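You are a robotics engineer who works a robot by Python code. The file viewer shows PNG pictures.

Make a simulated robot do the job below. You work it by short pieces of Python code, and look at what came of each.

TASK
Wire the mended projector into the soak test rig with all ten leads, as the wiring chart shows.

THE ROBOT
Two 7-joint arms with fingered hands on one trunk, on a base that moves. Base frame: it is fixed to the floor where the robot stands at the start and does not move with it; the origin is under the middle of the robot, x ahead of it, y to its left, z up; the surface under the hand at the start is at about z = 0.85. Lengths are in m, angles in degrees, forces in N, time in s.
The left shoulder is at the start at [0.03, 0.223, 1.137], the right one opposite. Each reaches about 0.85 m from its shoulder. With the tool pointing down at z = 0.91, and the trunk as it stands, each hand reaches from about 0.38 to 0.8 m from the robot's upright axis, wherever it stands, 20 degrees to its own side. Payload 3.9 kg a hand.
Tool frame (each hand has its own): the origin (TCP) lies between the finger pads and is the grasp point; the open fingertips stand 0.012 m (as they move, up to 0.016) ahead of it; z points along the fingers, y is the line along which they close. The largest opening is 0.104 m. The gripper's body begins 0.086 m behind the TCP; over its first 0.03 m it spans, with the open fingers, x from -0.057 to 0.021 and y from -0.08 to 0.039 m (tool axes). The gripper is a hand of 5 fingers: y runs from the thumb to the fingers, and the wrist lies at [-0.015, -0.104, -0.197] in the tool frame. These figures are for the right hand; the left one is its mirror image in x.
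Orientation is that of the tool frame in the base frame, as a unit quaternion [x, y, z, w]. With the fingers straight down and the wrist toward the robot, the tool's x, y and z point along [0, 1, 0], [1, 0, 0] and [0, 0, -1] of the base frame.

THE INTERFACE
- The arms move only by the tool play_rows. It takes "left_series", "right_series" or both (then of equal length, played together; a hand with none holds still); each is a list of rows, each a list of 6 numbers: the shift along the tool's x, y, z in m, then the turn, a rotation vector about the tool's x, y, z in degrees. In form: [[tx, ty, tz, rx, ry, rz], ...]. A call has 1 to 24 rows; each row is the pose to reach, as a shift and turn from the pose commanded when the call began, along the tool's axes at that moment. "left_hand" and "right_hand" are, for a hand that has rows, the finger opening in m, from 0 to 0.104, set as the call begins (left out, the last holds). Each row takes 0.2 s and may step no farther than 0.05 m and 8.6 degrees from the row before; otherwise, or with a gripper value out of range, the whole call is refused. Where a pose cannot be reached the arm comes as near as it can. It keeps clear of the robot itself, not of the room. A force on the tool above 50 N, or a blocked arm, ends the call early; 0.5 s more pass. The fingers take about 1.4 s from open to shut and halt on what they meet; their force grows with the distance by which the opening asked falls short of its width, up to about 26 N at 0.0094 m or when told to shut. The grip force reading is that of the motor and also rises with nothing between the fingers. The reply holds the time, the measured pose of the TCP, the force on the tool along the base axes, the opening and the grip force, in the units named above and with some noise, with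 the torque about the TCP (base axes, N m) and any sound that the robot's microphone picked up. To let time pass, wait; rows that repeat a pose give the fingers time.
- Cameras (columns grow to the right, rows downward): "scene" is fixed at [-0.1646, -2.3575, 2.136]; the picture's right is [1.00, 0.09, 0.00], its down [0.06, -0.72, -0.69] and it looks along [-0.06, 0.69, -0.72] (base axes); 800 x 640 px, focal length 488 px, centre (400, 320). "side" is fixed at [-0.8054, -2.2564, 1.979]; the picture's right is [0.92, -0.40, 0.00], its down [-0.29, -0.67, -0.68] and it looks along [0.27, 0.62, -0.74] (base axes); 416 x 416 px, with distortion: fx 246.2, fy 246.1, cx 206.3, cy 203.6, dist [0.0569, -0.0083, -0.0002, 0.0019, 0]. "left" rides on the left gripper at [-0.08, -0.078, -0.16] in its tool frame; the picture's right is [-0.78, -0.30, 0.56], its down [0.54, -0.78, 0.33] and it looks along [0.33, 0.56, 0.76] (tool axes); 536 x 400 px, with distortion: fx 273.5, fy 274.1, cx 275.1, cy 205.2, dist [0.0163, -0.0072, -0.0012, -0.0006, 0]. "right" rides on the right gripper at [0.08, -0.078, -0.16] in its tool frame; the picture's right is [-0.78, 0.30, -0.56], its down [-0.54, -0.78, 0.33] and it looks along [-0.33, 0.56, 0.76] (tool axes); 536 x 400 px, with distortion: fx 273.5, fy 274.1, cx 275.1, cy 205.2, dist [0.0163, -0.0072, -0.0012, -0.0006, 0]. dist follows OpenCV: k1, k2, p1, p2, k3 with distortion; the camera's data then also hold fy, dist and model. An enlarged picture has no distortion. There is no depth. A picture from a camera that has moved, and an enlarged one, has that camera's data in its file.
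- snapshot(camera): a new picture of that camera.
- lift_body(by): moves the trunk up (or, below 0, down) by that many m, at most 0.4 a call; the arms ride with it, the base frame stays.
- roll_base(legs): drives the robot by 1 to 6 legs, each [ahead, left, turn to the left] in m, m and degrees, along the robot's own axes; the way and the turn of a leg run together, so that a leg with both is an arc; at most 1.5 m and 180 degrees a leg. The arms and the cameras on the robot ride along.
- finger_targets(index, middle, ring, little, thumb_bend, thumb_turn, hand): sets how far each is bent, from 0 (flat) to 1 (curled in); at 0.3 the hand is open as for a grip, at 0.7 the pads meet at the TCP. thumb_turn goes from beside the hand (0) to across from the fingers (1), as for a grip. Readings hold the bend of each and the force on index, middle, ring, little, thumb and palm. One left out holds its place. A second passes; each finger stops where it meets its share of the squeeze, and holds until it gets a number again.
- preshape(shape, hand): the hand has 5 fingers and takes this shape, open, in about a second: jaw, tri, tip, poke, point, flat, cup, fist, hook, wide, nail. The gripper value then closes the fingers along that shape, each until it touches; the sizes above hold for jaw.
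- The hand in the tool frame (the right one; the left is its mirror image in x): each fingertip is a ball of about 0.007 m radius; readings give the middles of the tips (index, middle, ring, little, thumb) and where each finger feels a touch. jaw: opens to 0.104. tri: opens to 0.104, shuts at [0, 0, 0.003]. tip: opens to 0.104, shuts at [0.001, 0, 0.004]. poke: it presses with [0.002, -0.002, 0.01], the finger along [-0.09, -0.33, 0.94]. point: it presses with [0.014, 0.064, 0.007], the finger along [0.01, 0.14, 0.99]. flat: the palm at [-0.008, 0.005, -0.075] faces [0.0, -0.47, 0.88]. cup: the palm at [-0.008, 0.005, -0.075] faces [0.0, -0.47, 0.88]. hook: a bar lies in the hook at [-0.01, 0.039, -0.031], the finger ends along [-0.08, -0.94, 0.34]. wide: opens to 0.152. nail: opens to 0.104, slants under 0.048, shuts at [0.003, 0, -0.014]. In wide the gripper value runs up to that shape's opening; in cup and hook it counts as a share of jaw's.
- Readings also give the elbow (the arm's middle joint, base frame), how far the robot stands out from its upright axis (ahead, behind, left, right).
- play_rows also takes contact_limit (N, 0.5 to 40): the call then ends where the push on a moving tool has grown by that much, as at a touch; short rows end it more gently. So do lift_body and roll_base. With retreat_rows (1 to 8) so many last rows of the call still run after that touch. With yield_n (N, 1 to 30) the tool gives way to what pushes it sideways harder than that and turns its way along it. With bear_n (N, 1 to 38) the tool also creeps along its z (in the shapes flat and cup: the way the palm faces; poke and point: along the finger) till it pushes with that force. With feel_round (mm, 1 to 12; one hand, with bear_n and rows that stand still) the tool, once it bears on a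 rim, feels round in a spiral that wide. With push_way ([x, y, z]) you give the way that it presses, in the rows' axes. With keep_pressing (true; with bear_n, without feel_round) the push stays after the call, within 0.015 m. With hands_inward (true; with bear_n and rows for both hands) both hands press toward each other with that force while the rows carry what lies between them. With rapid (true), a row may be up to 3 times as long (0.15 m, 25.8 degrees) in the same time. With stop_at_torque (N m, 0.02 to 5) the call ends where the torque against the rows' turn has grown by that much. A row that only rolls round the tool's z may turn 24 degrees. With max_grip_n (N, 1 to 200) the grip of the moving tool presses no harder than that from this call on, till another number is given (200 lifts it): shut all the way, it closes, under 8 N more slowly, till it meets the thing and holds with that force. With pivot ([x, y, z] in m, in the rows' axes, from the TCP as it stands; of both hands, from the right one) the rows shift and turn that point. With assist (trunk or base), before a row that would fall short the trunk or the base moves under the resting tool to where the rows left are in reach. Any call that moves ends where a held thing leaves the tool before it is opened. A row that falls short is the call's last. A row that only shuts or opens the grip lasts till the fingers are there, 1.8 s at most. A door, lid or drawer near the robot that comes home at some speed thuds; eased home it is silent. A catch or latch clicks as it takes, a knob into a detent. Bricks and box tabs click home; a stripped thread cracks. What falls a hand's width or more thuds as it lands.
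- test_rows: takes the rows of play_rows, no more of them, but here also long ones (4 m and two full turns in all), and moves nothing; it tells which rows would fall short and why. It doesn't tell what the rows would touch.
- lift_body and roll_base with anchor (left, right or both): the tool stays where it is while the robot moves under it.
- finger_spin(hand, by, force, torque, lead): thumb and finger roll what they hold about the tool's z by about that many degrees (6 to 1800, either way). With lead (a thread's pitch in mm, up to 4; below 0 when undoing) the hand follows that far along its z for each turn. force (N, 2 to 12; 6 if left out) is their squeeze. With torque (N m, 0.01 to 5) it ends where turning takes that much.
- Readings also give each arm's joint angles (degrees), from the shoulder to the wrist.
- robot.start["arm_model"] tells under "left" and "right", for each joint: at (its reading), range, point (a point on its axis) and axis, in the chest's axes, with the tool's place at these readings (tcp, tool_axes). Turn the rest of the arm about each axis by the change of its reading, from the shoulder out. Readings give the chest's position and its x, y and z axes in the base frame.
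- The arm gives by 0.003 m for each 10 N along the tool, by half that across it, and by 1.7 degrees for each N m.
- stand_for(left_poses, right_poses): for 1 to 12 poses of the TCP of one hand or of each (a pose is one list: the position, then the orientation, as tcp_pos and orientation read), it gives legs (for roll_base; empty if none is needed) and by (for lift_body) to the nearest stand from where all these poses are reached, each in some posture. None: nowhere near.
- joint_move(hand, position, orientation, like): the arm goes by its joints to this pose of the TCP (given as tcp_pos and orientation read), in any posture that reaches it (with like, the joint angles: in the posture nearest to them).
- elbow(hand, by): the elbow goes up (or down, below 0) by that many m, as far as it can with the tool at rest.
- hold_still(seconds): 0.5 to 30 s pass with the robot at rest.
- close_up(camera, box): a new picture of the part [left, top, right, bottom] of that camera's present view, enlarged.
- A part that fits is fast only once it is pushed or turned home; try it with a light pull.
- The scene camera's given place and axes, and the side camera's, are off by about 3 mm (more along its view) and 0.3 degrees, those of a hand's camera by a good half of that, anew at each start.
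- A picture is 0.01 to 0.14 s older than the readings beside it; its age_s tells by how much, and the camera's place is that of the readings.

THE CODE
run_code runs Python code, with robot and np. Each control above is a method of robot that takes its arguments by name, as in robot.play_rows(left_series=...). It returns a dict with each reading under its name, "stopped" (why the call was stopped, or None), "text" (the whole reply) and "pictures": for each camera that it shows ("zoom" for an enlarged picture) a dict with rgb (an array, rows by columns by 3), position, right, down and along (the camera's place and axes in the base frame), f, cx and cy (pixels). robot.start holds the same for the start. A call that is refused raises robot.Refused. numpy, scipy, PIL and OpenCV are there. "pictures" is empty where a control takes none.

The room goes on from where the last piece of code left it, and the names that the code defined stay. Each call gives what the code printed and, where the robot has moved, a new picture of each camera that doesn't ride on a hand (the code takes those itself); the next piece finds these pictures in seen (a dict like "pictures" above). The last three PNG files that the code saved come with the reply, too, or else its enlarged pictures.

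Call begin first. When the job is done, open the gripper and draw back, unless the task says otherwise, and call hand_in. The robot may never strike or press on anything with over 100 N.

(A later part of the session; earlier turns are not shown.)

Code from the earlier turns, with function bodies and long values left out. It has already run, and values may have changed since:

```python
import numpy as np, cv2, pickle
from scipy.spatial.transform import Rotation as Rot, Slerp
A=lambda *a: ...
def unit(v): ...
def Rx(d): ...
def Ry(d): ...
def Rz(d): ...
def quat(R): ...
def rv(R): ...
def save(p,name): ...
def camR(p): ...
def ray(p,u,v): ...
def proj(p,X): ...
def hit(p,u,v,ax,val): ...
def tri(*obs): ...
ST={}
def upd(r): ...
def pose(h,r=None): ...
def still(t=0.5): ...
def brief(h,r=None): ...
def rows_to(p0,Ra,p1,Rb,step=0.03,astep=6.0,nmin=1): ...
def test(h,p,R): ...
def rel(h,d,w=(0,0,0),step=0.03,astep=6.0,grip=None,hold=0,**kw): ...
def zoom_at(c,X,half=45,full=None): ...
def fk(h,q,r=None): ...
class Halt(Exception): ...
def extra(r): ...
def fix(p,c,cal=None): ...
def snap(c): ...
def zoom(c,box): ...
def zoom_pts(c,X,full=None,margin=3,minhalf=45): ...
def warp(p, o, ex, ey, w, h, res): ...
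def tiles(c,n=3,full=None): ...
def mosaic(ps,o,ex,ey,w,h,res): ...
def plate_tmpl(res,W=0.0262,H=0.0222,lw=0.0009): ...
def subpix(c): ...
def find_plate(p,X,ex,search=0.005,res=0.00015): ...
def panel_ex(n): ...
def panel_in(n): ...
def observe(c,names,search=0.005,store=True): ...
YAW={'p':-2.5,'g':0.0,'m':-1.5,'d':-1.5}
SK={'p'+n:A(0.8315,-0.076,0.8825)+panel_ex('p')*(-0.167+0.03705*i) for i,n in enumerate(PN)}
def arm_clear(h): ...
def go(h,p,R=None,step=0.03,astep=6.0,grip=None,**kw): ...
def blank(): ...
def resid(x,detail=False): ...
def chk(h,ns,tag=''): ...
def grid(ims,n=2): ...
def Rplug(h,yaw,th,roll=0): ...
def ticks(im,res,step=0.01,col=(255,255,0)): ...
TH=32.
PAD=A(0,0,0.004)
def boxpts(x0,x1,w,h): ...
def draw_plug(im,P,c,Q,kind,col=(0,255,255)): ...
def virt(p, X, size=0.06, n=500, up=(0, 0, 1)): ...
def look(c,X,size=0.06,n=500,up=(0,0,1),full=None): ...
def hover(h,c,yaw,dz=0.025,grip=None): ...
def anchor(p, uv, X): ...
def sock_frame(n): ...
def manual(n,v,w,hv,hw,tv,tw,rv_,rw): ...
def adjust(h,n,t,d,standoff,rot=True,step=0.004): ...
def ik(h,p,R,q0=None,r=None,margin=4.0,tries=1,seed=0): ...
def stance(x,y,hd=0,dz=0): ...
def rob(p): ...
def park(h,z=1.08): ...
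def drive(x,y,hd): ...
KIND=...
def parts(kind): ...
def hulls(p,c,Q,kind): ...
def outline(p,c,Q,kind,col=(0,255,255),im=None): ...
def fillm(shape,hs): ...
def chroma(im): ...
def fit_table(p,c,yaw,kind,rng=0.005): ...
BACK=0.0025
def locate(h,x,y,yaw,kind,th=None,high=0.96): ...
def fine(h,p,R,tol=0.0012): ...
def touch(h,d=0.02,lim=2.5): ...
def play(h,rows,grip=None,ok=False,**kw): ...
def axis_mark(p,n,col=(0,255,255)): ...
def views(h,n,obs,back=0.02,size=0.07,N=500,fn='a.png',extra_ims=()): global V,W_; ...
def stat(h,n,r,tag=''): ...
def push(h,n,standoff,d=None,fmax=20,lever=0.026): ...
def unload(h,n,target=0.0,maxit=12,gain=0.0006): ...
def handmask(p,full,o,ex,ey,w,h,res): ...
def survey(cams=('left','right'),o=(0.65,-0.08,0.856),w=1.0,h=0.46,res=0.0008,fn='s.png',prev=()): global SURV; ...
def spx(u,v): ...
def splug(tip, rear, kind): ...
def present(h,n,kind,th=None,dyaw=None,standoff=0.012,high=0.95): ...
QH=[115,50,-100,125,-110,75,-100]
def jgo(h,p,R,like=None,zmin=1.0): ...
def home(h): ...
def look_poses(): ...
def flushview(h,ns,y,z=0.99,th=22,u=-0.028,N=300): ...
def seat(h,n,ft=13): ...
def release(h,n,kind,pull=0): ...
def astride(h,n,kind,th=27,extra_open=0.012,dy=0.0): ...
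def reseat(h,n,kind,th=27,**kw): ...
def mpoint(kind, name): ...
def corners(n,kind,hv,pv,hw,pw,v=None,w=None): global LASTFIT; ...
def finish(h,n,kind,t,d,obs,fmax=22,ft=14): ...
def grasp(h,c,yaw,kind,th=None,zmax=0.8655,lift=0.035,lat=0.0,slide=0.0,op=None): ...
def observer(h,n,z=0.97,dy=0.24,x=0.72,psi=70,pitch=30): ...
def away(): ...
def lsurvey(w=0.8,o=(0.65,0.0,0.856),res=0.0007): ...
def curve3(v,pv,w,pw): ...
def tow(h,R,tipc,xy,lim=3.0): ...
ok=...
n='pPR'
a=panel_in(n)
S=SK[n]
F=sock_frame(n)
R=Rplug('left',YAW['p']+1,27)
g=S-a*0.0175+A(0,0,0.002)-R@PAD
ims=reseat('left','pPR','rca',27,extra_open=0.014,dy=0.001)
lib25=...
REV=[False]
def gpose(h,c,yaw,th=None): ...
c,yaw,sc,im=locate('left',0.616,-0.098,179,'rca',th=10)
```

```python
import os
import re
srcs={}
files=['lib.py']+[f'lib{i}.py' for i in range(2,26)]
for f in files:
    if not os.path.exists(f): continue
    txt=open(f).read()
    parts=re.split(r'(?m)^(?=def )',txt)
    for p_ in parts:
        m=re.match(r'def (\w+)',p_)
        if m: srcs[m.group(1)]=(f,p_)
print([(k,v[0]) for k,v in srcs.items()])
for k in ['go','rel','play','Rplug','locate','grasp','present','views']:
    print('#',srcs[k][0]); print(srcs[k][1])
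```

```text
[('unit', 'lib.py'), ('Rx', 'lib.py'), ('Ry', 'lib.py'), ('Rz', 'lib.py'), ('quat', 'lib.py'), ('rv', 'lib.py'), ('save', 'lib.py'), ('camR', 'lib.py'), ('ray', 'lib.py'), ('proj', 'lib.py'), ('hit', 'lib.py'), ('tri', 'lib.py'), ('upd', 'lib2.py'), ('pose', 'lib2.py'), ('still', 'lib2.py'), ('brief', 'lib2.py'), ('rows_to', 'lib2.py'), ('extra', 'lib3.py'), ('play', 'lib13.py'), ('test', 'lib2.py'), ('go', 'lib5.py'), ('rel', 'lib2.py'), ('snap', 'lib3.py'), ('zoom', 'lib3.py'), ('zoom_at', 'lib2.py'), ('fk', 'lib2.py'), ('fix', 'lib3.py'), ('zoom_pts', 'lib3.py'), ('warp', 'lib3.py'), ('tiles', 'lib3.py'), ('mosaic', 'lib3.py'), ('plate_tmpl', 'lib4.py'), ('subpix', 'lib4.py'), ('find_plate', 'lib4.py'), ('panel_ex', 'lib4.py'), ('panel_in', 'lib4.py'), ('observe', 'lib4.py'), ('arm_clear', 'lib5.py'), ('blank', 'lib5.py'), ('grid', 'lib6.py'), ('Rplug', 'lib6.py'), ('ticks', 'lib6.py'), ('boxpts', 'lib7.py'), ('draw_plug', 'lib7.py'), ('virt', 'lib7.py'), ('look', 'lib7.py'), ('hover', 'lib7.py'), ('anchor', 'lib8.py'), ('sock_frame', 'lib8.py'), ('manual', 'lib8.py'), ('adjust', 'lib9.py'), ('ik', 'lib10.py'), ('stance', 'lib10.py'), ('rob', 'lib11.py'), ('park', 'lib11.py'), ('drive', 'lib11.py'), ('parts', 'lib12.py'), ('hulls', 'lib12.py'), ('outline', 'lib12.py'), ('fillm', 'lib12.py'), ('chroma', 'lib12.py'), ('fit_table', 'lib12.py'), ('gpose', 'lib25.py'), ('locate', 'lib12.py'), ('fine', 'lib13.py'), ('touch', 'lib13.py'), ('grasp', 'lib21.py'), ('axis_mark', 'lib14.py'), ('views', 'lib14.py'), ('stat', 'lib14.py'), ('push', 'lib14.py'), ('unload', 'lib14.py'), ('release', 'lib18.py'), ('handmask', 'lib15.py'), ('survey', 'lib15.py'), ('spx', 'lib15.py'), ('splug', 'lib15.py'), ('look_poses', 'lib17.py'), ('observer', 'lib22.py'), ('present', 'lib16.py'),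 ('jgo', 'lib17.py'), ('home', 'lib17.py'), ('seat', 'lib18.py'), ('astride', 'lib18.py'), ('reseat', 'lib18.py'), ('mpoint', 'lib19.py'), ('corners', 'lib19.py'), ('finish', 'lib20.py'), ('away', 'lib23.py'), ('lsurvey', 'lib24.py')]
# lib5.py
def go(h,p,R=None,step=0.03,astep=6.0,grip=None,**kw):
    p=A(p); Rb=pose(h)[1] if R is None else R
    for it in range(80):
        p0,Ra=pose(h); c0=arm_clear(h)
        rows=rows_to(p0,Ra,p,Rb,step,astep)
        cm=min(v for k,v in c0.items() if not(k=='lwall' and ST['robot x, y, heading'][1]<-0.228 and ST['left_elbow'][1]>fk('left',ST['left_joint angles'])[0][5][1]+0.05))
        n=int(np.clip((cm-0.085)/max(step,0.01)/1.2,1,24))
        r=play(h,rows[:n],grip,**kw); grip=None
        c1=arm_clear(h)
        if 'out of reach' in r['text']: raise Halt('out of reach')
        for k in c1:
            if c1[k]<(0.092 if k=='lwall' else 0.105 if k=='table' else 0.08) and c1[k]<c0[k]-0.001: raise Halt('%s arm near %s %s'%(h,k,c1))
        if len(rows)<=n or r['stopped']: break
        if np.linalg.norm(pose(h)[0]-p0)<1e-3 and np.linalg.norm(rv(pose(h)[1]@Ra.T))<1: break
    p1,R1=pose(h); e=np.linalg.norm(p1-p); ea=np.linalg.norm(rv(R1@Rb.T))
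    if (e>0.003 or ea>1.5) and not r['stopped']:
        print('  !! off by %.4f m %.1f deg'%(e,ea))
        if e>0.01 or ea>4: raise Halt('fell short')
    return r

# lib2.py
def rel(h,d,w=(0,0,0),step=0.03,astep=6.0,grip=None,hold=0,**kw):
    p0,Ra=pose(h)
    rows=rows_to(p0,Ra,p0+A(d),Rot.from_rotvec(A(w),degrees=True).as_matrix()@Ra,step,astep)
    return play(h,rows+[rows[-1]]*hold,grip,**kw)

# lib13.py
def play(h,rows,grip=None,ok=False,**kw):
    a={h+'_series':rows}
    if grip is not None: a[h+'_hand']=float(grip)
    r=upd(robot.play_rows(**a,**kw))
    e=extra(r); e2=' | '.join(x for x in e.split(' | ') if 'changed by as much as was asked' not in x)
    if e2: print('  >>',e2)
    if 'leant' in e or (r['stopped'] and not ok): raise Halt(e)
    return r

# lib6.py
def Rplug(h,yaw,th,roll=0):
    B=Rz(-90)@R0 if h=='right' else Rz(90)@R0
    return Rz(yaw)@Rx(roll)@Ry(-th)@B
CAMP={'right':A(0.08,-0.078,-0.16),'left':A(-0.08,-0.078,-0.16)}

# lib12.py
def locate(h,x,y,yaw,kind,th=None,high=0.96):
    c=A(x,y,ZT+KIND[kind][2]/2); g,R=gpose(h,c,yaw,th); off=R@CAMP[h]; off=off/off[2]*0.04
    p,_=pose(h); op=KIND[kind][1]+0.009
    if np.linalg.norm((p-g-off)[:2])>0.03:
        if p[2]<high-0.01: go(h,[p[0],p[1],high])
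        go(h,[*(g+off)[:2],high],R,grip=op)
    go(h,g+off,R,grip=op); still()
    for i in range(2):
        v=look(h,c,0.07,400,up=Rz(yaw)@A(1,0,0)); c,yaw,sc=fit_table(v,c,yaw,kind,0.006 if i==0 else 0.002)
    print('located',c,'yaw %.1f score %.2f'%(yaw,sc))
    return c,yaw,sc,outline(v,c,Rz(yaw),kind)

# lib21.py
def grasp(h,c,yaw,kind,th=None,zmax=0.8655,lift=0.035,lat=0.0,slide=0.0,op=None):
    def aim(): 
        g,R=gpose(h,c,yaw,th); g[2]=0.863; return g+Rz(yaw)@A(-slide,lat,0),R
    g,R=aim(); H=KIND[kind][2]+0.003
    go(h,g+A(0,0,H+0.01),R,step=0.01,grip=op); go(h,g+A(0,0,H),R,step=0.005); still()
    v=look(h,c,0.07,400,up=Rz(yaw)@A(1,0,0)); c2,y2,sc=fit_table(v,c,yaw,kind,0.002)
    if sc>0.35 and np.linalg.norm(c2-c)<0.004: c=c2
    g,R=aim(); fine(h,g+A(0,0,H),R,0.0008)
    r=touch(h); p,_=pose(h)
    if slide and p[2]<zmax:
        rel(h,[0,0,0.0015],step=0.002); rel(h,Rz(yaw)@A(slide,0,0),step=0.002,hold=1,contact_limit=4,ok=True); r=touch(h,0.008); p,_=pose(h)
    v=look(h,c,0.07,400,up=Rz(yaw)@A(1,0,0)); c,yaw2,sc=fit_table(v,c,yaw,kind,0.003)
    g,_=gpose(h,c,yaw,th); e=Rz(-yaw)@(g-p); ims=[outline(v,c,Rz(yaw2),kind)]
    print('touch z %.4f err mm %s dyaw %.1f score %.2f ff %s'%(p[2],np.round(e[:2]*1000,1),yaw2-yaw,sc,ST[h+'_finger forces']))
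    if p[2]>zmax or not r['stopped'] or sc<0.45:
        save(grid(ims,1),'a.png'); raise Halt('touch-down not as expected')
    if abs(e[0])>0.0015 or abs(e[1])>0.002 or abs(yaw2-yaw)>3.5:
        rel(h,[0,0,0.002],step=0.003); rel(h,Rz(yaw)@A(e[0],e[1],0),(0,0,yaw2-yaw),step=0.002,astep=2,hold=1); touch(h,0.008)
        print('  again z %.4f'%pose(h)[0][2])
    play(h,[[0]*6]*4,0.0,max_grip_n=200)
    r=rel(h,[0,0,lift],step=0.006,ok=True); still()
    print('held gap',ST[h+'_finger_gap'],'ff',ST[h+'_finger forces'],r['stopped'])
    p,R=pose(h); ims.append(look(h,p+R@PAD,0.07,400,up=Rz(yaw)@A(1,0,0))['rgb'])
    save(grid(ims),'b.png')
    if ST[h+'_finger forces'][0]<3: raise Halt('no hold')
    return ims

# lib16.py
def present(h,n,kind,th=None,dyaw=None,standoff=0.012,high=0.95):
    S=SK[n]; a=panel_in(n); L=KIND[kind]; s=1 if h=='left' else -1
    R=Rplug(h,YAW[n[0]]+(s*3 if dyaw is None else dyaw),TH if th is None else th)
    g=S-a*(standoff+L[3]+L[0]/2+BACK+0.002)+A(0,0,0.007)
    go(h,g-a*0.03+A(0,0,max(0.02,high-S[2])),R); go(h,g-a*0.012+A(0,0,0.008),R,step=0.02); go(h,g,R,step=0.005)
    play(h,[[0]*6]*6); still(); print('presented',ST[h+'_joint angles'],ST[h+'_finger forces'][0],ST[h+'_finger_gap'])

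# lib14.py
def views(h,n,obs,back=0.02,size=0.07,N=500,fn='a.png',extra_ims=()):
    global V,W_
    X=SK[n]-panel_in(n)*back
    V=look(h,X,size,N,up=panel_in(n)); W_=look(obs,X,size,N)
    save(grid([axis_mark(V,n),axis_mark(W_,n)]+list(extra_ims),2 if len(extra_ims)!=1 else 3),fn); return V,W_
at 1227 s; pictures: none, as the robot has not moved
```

```python
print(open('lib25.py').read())
for k in ['push','unload','stat','astride','touch','fine','look','fit_table','jgo','drive','observer','arm_clear']:
    print('#',srcs[k][0]); print(srcs[k][1])
print(KIND,BACK,PAD,YAW)
v=look('left',c,0.14,700,up=A(1,0,0)); save(v['rgb'],'a.png'); print(pose('left'))
```

```text
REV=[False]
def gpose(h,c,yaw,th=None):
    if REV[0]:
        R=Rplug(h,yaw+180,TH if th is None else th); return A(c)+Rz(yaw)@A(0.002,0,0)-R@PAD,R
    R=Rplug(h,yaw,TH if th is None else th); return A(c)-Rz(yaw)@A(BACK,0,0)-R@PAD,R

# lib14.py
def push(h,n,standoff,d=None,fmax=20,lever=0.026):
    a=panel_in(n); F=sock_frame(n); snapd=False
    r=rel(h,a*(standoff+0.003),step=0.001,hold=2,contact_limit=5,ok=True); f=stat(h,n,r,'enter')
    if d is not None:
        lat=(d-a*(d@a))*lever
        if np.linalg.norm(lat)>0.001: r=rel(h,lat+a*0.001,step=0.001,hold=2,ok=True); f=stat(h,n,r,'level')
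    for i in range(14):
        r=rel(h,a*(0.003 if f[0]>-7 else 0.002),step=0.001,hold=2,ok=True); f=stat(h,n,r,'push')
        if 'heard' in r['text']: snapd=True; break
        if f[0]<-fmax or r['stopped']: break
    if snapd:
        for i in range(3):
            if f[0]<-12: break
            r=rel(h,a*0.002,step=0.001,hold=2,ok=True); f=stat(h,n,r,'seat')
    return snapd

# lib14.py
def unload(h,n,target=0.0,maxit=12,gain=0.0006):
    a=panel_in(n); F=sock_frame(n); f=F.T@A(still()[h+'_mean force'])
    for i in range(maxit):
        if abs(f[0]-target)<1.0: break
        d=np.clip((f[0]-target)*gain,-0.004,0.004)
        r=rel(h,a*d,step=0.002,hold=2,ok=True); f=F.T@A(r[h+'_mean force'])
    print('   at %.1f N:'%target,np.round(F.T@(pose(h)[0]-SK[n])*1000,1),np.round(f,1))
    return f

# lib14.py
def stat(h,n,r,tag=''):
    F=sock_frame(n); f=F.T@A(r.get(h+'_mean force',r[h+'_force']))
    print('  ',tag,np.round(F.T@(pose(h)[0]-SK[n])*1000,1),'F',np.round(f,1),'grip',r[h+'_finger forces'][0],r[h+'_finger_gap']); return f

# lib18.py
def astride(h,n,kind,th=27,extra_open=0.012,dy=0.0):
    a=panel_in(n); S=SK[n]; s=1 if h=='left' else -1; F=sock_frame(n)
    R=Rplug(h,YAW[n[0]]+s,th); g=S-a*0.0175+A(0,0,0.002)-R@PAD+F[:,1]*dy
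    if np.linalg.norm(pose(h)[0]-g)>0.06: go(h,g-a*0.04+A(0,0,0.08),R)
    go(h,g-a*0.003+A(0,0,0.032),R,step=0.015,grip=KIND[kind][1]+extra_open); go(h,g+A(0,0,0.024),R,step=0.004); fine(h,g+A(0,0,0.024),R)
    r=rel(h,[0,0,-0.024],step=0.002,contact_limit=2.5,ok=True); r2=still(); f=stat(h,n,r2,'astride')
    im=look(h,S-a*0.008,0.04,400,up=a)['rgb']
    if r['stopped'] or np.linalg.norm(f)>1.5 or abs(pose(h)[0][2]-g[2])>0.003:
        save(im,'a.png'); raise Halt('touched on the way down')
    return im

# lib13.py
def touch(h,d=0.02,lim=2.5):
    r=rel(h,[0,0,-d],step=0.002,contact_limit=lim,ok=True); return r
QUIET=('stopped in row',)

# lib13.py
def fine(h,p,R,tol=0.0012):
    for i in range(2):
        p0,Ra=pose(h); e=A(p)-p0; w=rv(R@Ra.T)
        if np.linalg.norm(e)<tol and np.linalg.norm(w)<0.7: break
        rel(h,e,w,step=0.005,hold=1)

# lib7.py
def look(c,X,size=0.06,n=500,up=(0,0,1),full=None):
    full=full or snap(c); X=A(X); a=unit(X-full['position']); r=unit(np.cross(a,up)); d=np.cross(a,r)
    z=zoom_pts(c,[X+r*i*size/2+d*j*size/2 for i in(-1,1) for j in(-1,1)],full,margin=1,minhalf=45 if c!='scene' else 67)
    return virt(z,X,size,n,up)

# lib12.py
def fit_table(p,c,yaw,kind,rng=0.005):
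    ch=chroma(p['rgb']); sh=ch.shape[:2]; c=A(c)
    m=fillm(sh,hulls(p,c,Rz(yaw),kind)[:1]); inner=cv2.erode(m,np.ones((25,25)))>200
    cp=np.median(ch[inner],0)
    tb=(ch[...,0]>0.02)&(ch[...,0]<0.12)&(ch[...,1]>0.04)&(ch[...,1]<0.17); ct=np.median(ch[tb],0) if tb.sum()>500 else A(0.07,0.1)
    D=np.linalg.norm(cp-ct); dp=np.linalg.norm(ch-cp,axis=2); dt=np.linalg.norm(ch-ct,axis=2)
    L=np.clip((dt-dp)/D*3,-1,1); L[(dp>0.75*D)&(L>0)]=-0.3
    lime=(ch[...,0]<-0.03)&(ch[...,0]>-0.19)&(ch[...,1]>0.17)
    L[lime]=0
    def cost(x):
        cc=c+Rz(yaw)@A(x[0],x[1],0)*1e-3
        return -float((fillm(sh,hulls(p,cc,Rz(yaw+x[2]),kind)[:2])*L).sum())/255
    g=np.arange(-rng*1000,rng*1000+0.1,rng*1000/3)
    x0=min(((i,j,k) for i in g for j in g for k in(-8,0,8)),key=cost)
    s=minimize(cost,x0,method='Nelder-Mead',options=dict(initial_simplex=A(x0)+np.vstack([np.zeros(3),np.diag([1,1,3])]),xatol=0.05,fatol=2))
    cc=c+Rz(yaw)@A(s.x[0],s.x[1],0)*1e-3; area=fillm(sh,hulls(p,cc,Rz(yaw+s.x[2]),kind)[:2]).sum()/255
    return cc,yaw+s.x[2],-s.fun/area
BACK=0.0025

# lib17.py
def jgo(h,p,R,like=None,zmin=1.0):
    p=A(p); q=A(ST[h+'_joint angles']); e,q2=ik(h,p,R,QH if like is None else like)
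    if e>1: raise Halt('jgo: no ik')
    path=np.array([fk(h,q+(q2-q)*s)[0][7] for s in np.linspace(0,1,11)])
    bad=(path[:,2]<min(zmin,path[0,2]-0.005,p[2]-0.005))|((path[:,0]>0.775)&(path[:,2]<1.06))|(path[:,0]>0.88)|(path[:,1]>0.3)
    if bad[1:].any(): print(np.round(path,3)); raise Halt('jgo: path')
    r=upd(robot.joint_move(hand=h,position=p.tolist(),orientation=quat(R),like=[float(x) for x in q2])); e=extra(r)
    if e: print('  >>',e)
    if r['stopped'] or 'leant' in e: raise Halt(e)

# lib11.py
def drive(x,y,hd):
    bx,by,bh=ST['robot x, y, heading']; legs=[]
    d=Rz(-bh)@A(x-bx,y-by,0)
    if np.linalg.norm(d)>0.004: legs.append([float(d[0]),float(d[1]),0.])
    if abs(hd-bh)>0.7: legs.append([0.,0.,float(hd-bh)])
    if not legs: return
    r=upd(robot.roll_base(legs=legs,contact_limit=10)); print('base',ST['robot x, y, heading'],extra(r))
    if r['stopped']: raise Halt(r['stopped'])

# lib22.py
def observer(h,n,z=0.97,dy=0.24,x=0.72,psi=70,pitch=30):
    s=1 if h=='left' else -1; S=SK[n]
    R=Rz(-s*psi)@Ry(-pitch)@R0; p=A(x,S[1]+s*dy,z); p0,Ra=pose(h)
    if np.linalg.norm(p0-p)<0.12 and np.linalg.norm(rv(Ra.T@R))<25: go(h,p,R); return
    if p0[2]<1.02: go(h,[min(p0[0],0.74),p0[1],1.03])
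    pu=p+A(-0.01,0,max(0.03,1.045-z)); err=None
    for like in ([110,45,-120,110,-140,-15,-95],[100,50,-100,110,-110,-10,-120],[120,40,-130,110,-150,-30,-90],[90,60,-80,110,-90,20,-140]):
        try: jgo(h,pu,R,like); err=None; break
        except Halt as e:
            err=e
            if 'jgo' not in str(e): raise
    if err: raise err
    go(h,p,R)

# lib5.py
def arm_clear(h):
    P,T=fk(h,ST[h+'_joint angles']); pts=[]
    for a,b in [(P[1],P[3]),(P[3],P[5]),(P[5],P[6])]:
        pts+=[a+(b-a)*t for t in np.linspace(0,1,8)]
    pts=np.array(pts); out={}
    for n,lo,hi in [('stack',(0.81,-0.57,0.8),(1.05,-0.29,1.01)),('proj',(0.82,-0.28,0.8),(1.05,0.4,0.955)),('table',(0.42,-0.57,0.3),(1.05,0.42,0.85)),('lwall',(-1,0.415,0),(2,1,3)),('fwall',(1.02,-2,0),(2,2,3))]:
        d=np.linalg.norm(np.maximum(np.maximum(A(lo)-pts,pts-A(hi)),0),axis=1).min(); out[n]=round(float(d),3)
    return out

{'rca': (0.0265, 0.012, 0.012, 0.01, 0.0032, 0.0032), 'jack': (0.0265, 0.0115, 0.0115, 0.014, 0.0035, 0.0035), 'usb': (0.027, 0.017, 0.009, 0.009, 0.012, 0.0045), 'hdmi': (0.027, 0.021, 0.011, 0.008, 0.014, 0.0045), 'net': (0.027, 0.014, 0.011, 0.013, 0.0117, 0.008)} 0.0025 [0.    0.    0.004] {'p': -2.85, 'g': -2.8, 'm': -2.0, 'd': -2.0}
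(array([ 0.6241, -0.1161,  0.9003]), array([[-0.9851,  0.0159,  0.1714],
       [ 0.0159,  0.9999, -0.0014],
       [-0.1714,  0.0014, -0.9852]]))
at 1227 s; pictures: a.png
```

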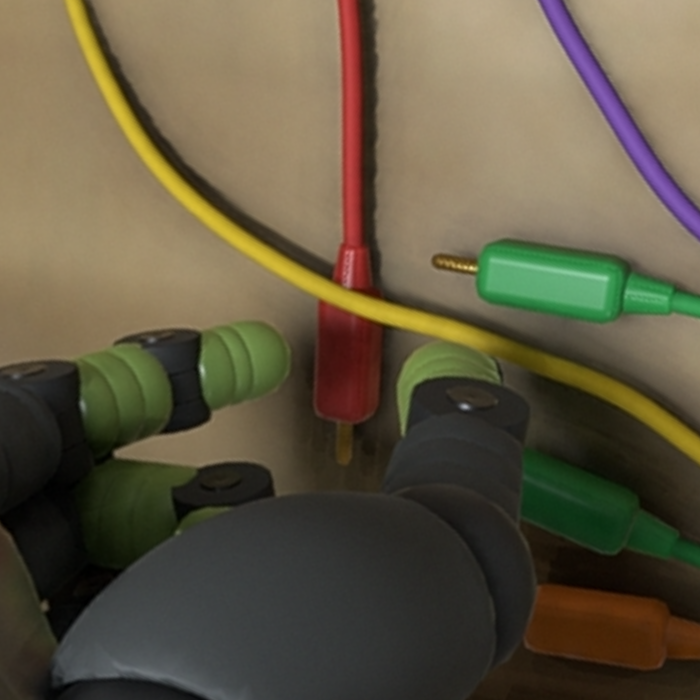

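```python
def gpose(h,c,yaw,th=None):
    if REV[0]:
        R=Rplug(h,yaw+180,TH if th is None else th); return A(c)+Rz(yaw)@A(0.005,0,0)-R@PAD,R
    R=Rplug(h,yaw,TH if th is None else th); return A(c)-Rz(yaw)@A(BACK,0,0)-R@PAD,R
try:
    ims=grasp('left',c,yaw,'rca',th=10,zmax=0.8665,lift=0.006)
except Halt as e: print('HALT',e)
print(pose('left')[0])
```

```text
Traceback (most recent call last):
  File "code123", line 6, in <module>
    ims=grasp('left',c,yaw,'rca',th=10,zmax=0.8665,lift=0.006)
TypeError: 'list' object is not callable
at 1230 s; pictures: scene, side, 2085_zoom.png
```

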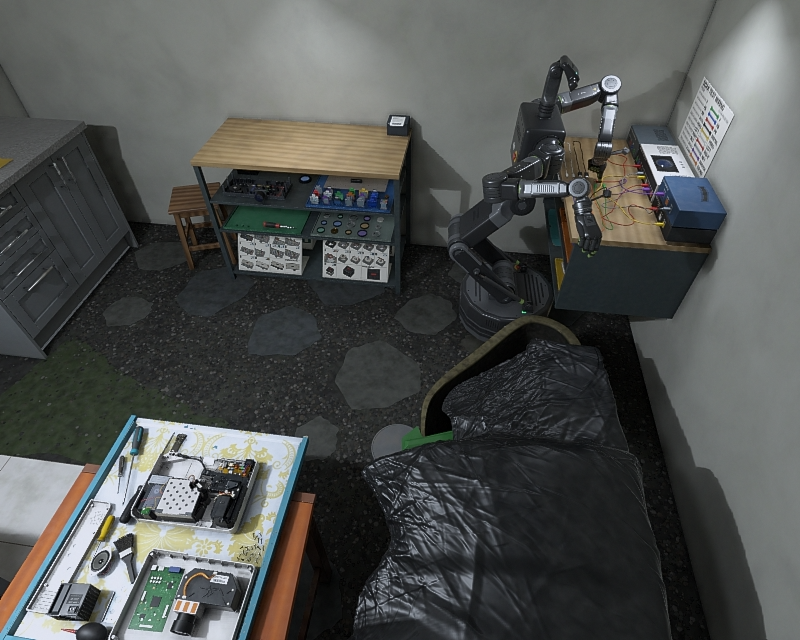

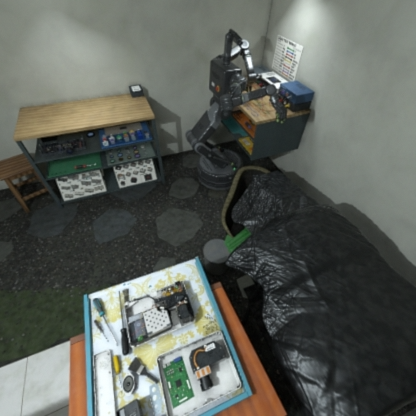

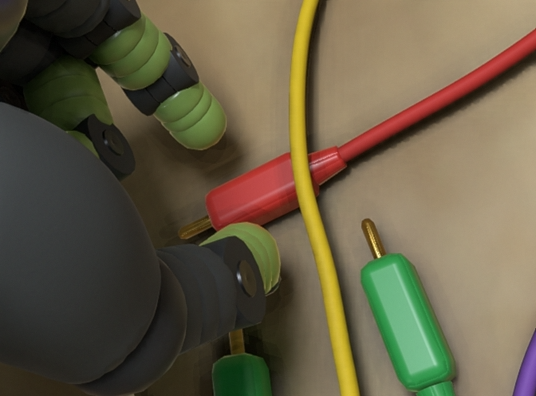

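```python
exec(srcs['parts'][1].split('\n\n')[0]) if False else None
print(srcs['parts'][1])
exec(srcs['parts'][1])
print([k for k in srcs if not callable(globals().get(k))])
try:
    ims=grasp('left',c,yaw,'rca',th=10,zmax=0.8665,lift=0.006)
except Halt as e: print('HALT',e)
print(pose('left')[0])
```

```text
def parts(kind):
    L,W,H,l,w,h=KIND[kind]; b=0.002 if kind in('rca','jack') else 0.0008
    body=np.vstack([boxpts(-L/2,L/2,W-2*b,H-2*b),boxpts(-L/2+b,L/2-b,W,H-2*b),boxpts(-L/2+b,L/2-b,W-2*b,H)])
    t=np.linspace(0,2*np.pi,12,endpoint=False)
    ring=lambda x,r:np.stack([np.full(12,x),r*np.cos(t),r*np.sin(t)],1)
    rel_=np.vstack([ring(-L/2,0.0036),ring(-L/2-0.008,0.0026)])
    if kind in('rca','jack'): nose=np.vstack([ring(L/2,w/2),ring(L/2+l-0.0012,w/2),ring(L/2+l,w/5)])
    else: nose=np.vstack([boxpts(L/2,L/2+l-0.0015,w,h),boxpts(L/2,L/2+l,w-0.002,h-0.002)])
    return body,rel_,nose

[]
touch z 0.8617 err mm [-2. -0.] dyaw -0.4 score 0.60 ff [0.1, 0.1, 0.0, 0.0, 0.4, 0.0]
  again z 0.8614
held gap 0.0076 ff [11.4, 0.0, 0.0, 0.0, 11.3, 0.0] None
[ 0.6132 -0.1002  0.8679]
at 1241 s; pictures: scene, side, b.png
```

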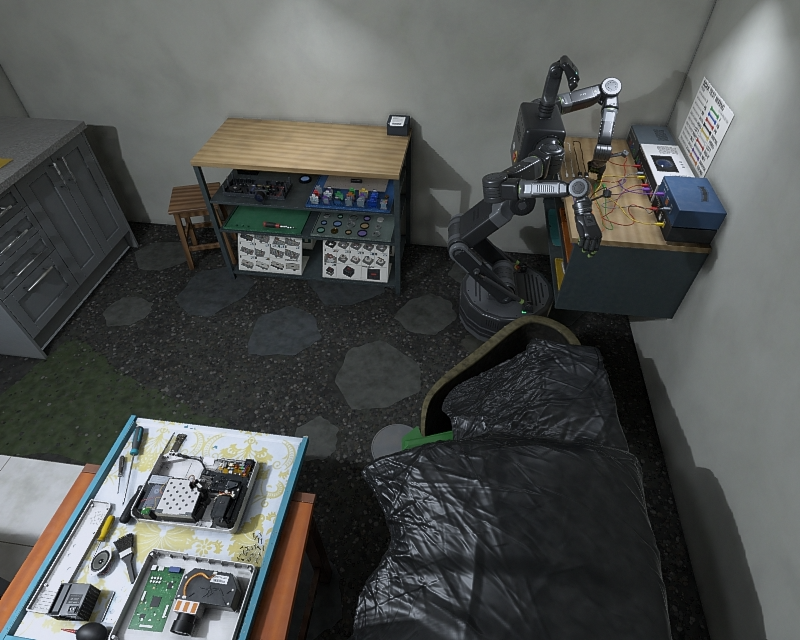

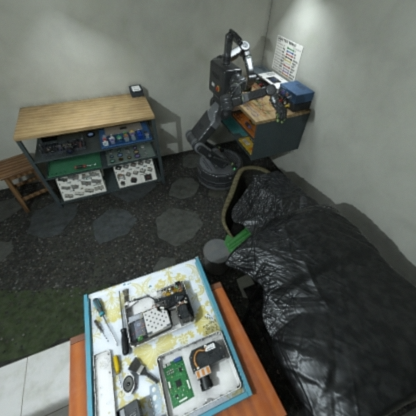

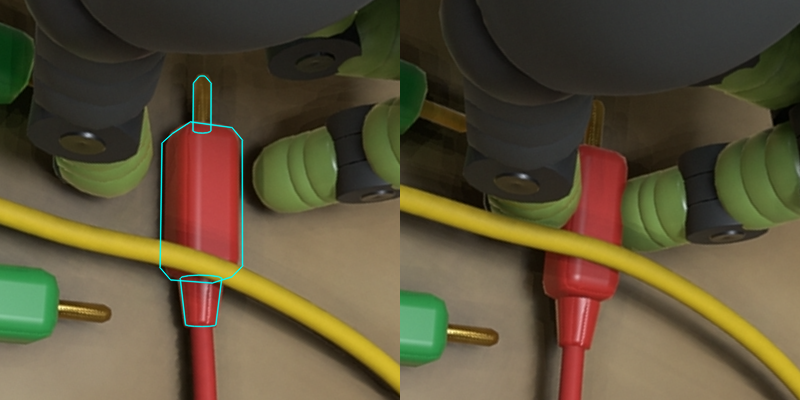

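```python
rel('left',[-0.010,0.002,0.002],step=0.004); rel('left',[-0.014,0.008,0.002],step=0.004,hold=1); still()
p,R=pose('left'); print(p,ST['left_force'],ST['left_finger forces'])
v=look('left',p+A(0.04,0.0,-0.01),0.2,700,up=A(1,0,0)); w=look('scene',p+A(0.04,0,0),0.35,700); save(grid([v,w]),'a.png')
```

```text
[ 0.5883 -0.0894  0.871 ] [-0.7, -0.3, -0.1] [11.3, 0.0, 0.0, 0.0, 11.4, 0.0]
at 1244 s; pictures: scene, side, a.png
```

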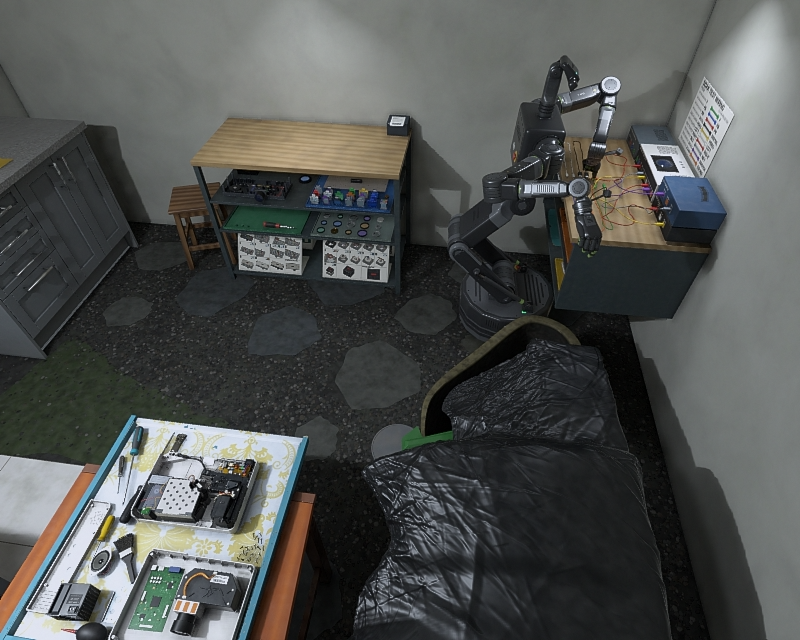

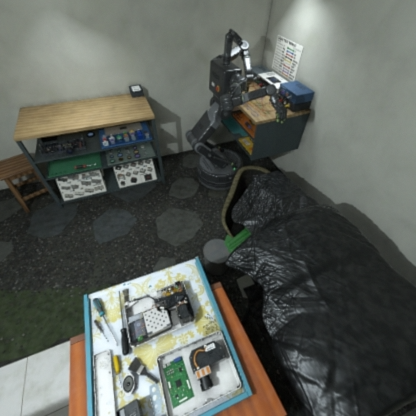

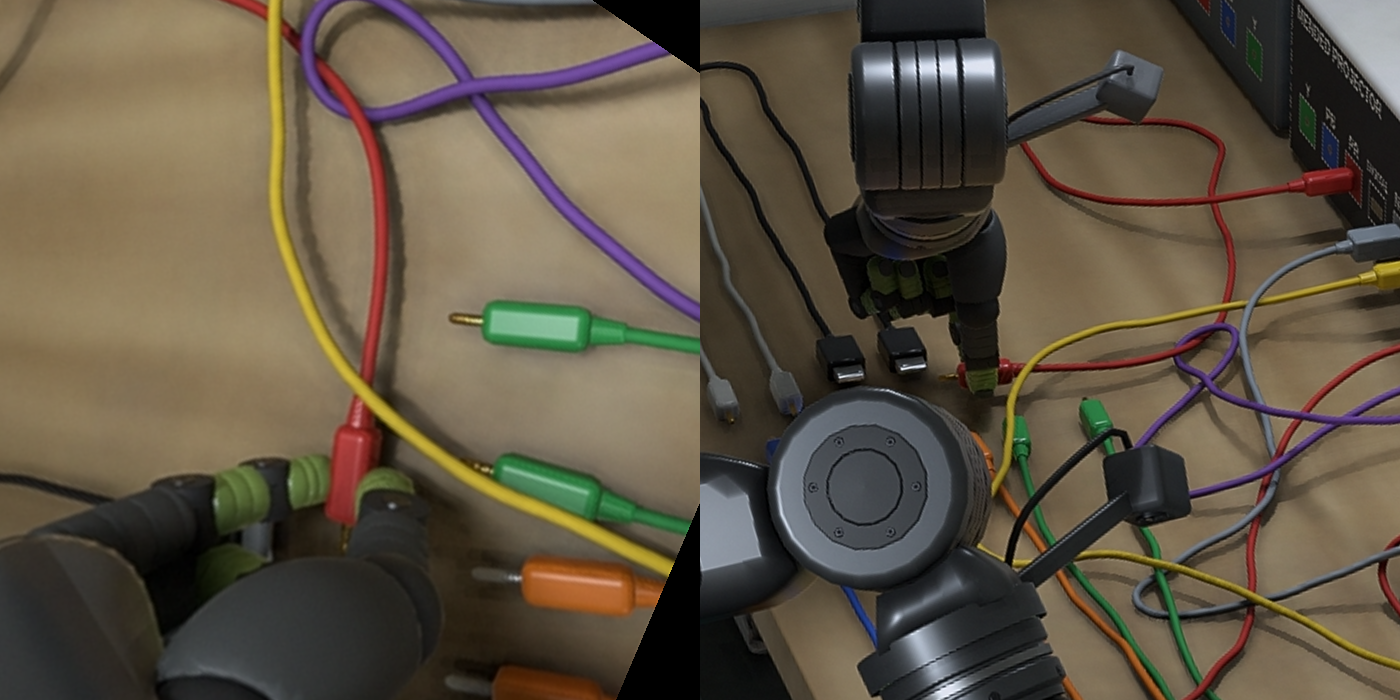

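```python
def carry(h,p,R=None,step=0.012,fmax=2.5,chunk=0.03,astep=6):
    p=A(p); p0,R0_=pose(h); R=R0_ if R is None else R; w=rv(R@R0_.T)
    n=int(max(1,np.ceil(np.linalg.norm(p-p0)/chunk),np.ceil(np.linalg.norm(w)/25)))
    for i in range(1,n+1):
        go(h,p0+(p-p0)*i/n,Rot.from_rotvec(w*i/n,degrees=True).as_matrix()@R0_,step=step,astep=astep)
        f=A(ST[h+'_force'])
        if np.linalg.norm(f)>fmax:
            f=A(still()[h+'_mean force'])
            if np.linalg.norm(f)>fmax: print('force',f,'at',pose(h)[0]); return False
    print('at',np.round(pose(h)[0],3),'f',ST[h+'_force'],'ff',ST[h+'_finger forces'][0]); return True
carry('left',[0.585,-0.085,0.91]); carry('left',[0.52,-0.075,0.925]); still()
p,R=pose('left')
v=look('left',A(0.66,-0.08,0.86),0.3,700,up=A(1,0,0)); w=look('scene',A(0.68,-0.05,0.87),0.4,700); save(grid([v,w]),'a.png')
```

```text
at [ 0.584 -0.086  0.912] f [0.2, 0.0, -0.1] ff 11.3
at [ 0.518 -0.077  0.924] f [-0.5, -0.3, 0.6] ff 11.2
at 1250 s; pictures: scene, side, a.png
```

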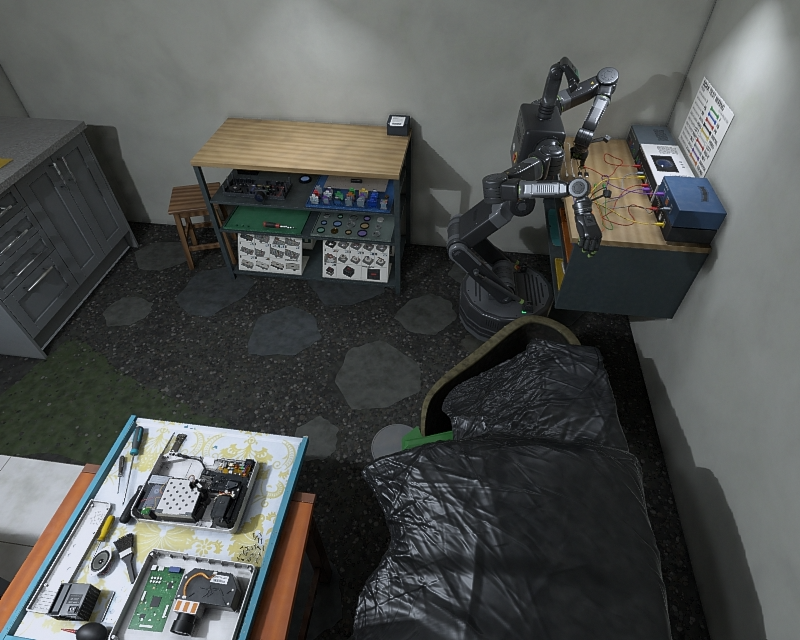

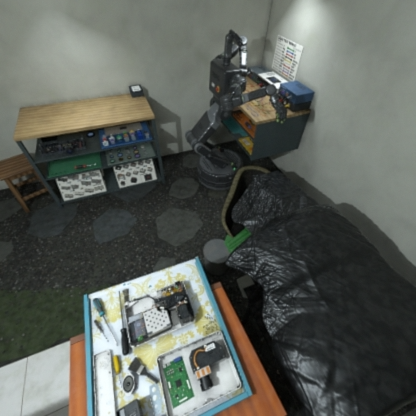

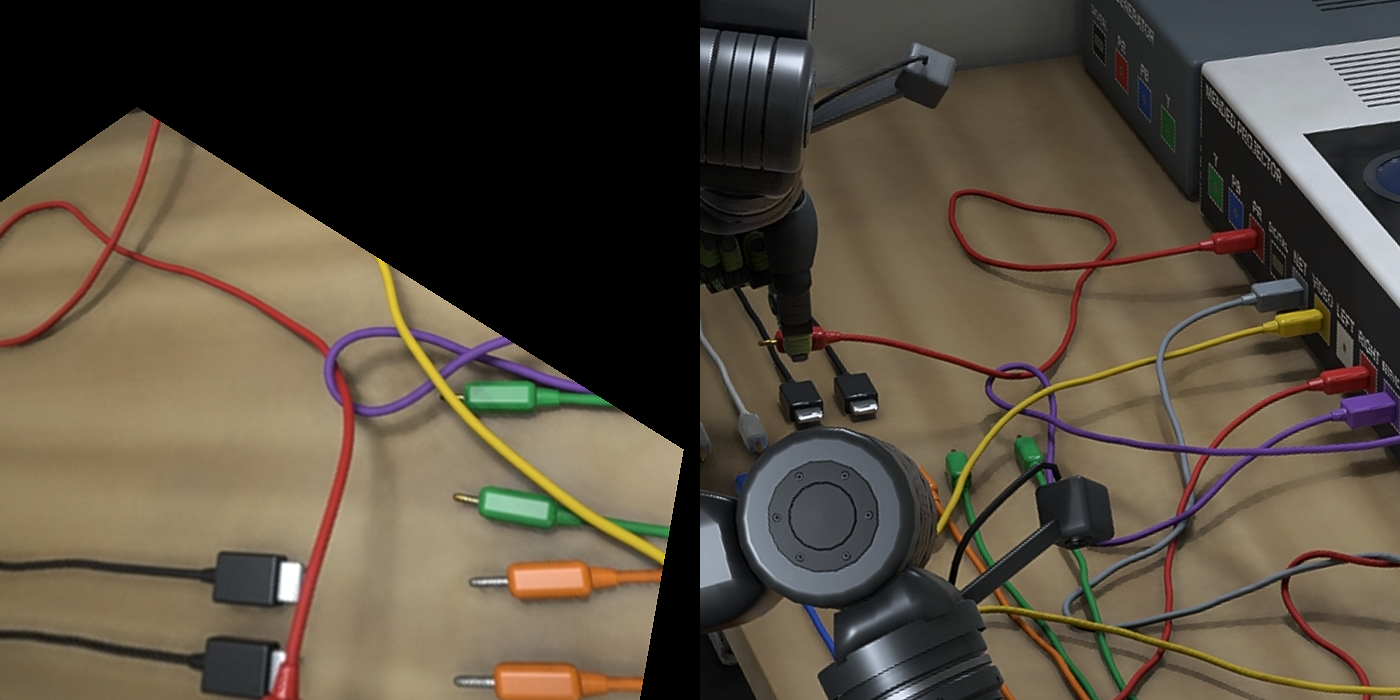

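```python
for hd,pp in[(-45,(0.53,0.0,0.96)),(-90,(0.56,0.08,0.95)),(-120,(0.62,0.14,0.93)),(-140,(0.64,0.16,0.87))]:
    e,q=ik('left',A(pp),Rplug('left',hd,10),ST['left_joint angles']); print(hd,round(e,2),np.round(q))
ok=carry('left',[0.53,0.0,0.96],Rplug('left',-45,10))
if ok: ok=carry('left',[0.56,0.08,0.95],Rplug('left',-80,10))
still(); print(ST['left_joint angles'],arm_clear('left'))
w=look('scene',A(0.68,0.0,0.87),0.5,900); save(w['rgb'],'a.png')
```

```text
-45 64.52 [  96.   59.  -88.  140. -105.  111.  -53.]
-90 7.2 [  60.  107.  -65.  140. -107.   44. -133.]
-120 42.05 [   8.  110.  -26.  124.  -90.   26. -168.]
-140 92.58 [ 126.   85. -143.  118. -111.   40. -168.]
  >> left hand out of reach, approached as far as the arm can: row 2 (row 2: joint 4 at its end (1 is at the shoulder); short by 0.011 m and 5.0 degrees)
Traceback (most recent call last):
  File "code127", line 3, in <module>
    ok=carry('left',[0.53,0.0,0.96],Rplug('left',-45,10))
  File "code126", line 5, in carry
    go(h,p0+(p-p0)*i/n,Rot.from_rotvec(w*i/n,degrees=True).as_matrix()@R0_,step=step,astep=astep)
    ~~^^^^^^^^^^^^^^^^^^^^^^^^^^^^^^^^^^^^^^^^^^^^^^^^^^^^^^^^^^^^^^^^^^^^^^^^^^^^^^^^^^^^^^^^^^^
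Halt: out of reach
at 1251 s; pictures: scene, side
```

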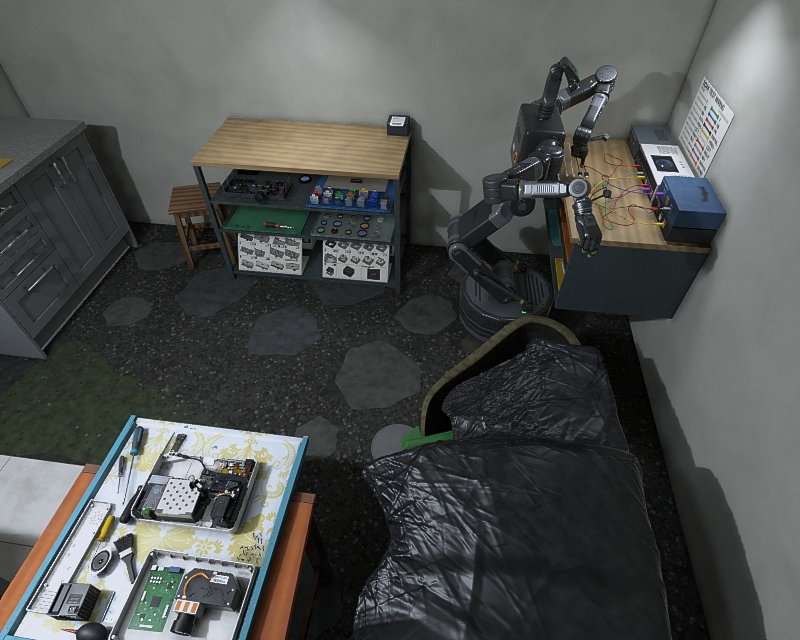

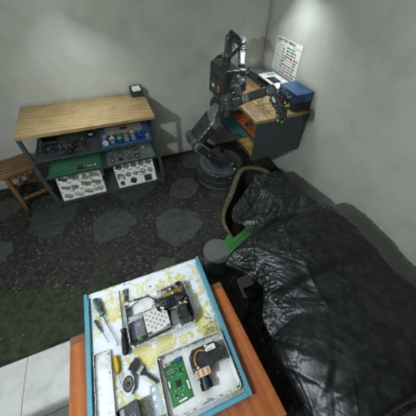

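```python
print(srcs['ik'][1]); print(pose('left')[0],ST['left_joint angles'],QH)
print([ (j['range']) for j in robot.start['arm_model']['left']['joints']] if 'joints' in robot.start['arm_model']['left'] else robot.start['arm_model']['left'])
for pp in [(0.58,0.0,0.93),(0.60,0.06,0.93),(0.62,0.12,0.91),(0.62,0.14,0.865),(0.66,0.2,0.865),(0.6,0.2,0.865)]:
    out=[]
    for hd in(0,-30,-60,-90,-110,-130):
        e,q=ik('left',A(pp),Rplug('left',hd,10),QH); out.append((hd,round(e,1),[int(x) for x in q]))
    print(pp); [print('   ',o) for o in out]
```

```text
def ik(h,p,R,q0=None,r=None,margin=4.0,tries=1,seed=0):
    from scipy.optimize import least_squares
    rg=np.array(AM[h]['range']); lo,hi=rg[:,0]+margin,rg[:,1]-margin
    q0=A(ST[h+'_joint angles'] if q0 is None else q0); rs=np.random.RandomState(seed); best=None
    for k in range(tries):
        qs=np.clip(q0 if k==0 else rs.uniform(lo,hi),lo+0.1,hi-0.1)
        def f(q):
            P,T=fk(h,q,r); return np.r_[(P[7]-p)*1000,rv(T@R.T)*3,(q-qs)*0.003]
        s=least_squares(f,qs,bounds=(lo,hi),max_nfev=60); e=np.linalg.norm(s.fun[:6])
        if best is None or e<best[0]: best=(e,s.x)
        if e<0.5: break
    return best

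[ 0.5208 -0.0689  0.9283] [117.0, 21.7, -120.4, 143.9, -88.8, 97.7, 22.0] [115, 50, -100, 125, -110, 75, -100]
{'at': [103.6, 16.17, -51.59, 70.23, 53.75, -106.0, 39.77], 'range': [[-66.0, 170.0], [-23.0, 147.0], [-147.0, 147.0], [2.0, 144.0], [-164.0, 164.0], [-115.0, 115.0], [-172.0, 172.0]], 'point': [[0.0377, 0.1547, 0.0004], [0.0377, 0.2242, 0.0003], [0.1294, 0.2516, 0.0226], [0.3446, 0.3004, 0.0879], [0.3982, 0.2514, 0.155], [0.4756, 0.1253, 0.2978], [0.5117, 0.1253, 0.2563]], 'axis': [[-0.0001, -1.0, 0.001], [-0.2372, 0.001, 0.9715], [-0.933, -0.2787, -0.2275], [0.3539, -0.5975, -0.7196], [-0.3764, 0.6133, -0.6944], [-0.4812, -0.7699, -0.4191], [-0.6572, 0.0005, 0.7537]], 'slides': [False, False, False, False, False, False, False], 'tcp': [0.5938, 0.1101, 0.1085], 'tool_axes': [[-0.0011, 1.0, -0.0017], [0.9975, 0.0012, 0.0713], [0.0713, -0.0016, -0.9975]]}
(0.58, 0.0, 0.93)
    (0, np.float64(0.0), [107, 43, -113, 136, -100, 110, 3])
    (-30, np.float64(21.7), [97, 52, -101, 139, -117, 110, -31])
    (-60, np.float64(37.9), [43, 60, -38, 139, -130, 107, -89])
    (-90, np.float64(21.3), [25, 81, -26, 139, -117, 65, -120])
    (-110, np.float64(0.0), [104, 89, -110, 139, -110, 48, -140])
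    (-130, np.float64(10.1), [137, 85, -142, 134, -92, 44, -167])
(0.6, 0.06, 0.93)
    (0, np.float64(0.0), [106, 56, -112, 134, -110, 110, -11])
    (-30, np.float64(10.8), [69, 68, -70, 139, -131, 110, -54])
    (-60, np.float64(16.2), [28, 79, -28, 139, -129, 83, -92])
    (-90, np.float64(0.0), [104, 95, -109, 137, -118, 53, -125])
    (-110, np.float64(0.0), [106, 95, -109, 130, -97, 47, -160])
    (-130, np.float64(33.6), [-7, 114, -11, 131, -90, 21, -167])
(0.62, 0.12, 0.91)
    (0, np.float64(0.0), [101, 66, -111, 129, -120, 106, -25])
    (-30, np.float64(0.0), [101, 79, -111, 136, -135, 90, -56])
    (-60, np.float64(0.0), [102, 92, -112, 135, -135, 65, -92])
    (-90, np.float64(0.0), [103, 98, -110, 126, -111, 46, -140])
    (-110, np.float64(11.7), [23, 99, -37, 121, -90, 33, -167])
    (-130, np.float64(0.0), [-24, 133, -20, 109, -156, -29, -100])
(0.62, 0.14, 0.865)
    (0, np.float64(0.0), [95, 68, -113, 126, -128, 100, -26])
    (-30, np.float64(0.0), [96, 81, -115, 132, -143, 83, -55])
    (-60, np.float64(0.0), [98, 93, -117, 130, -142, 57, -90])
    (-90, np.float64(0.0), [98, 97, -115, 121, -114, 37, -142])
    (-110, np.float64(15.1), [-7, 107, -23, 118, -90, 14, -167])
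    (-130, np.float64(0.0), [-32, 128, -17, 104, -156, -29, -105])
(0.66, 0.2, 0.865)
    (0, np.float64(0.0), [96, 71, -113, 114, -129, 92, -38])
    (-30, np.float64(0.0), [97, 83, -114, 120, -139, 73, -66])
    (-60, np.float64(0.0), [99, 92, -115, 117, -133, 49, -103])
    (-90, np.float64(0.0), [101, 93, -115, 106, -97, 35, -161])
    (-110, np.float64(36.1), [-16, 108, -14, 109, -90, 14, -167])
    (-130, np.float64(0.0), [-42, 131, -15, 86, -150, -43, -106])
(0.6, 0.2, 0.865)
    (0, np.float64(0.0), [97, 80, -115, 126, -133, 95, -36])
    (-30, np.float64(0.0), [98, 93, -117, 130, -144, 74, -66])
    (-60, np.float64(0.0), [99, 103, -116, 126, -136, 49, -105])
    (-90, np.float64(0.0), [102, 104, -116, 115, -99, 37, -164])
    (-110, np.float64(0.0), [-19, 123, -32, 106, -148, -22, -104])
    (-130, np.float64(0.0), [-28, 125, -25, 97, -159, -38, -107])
at 1251 s; pictures: none, as the robot has not moved
```

```python
ok=carry('left',[0.57,-0.04,0.93],Rplug('left',0,10))
if ok: ok=carry('left',[0.605,0.08,0.93],Rplug('left',-8,10))
if ok: ok=carry('left',[0.62,0.13,0.92],Rplug('left',-45,10))
still(); print(ST['left_joint angles'],arm_clear('left'))
w=look('scene',A(0.68,0.03,0.87),0.5,900); save(w['rgb'],'a.png')
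```

```text
at [ 0.57 -0.04  0.93] f [0.0, -1.1, 0.3] ff 11.2
at [0.605 0.08  0.93 ] f [0.0, 0.2, 0.3] ff 10.7
  !! off by 0.0032 m 0.4 deg
at [0.617 0.129 0.92 ] f [-0.4, -0.7, -0.6] ff 10.7
[117.4, 89.1, -124.5, 137.0, -135.4, 78.7, -76.8] {'stack': 0.487, 'proj': 0.305, 'table': 0.219, 'lwall': 0.114, 'fwall': 0.483}
at 1264 s; pictures: scene, side, a.png
```

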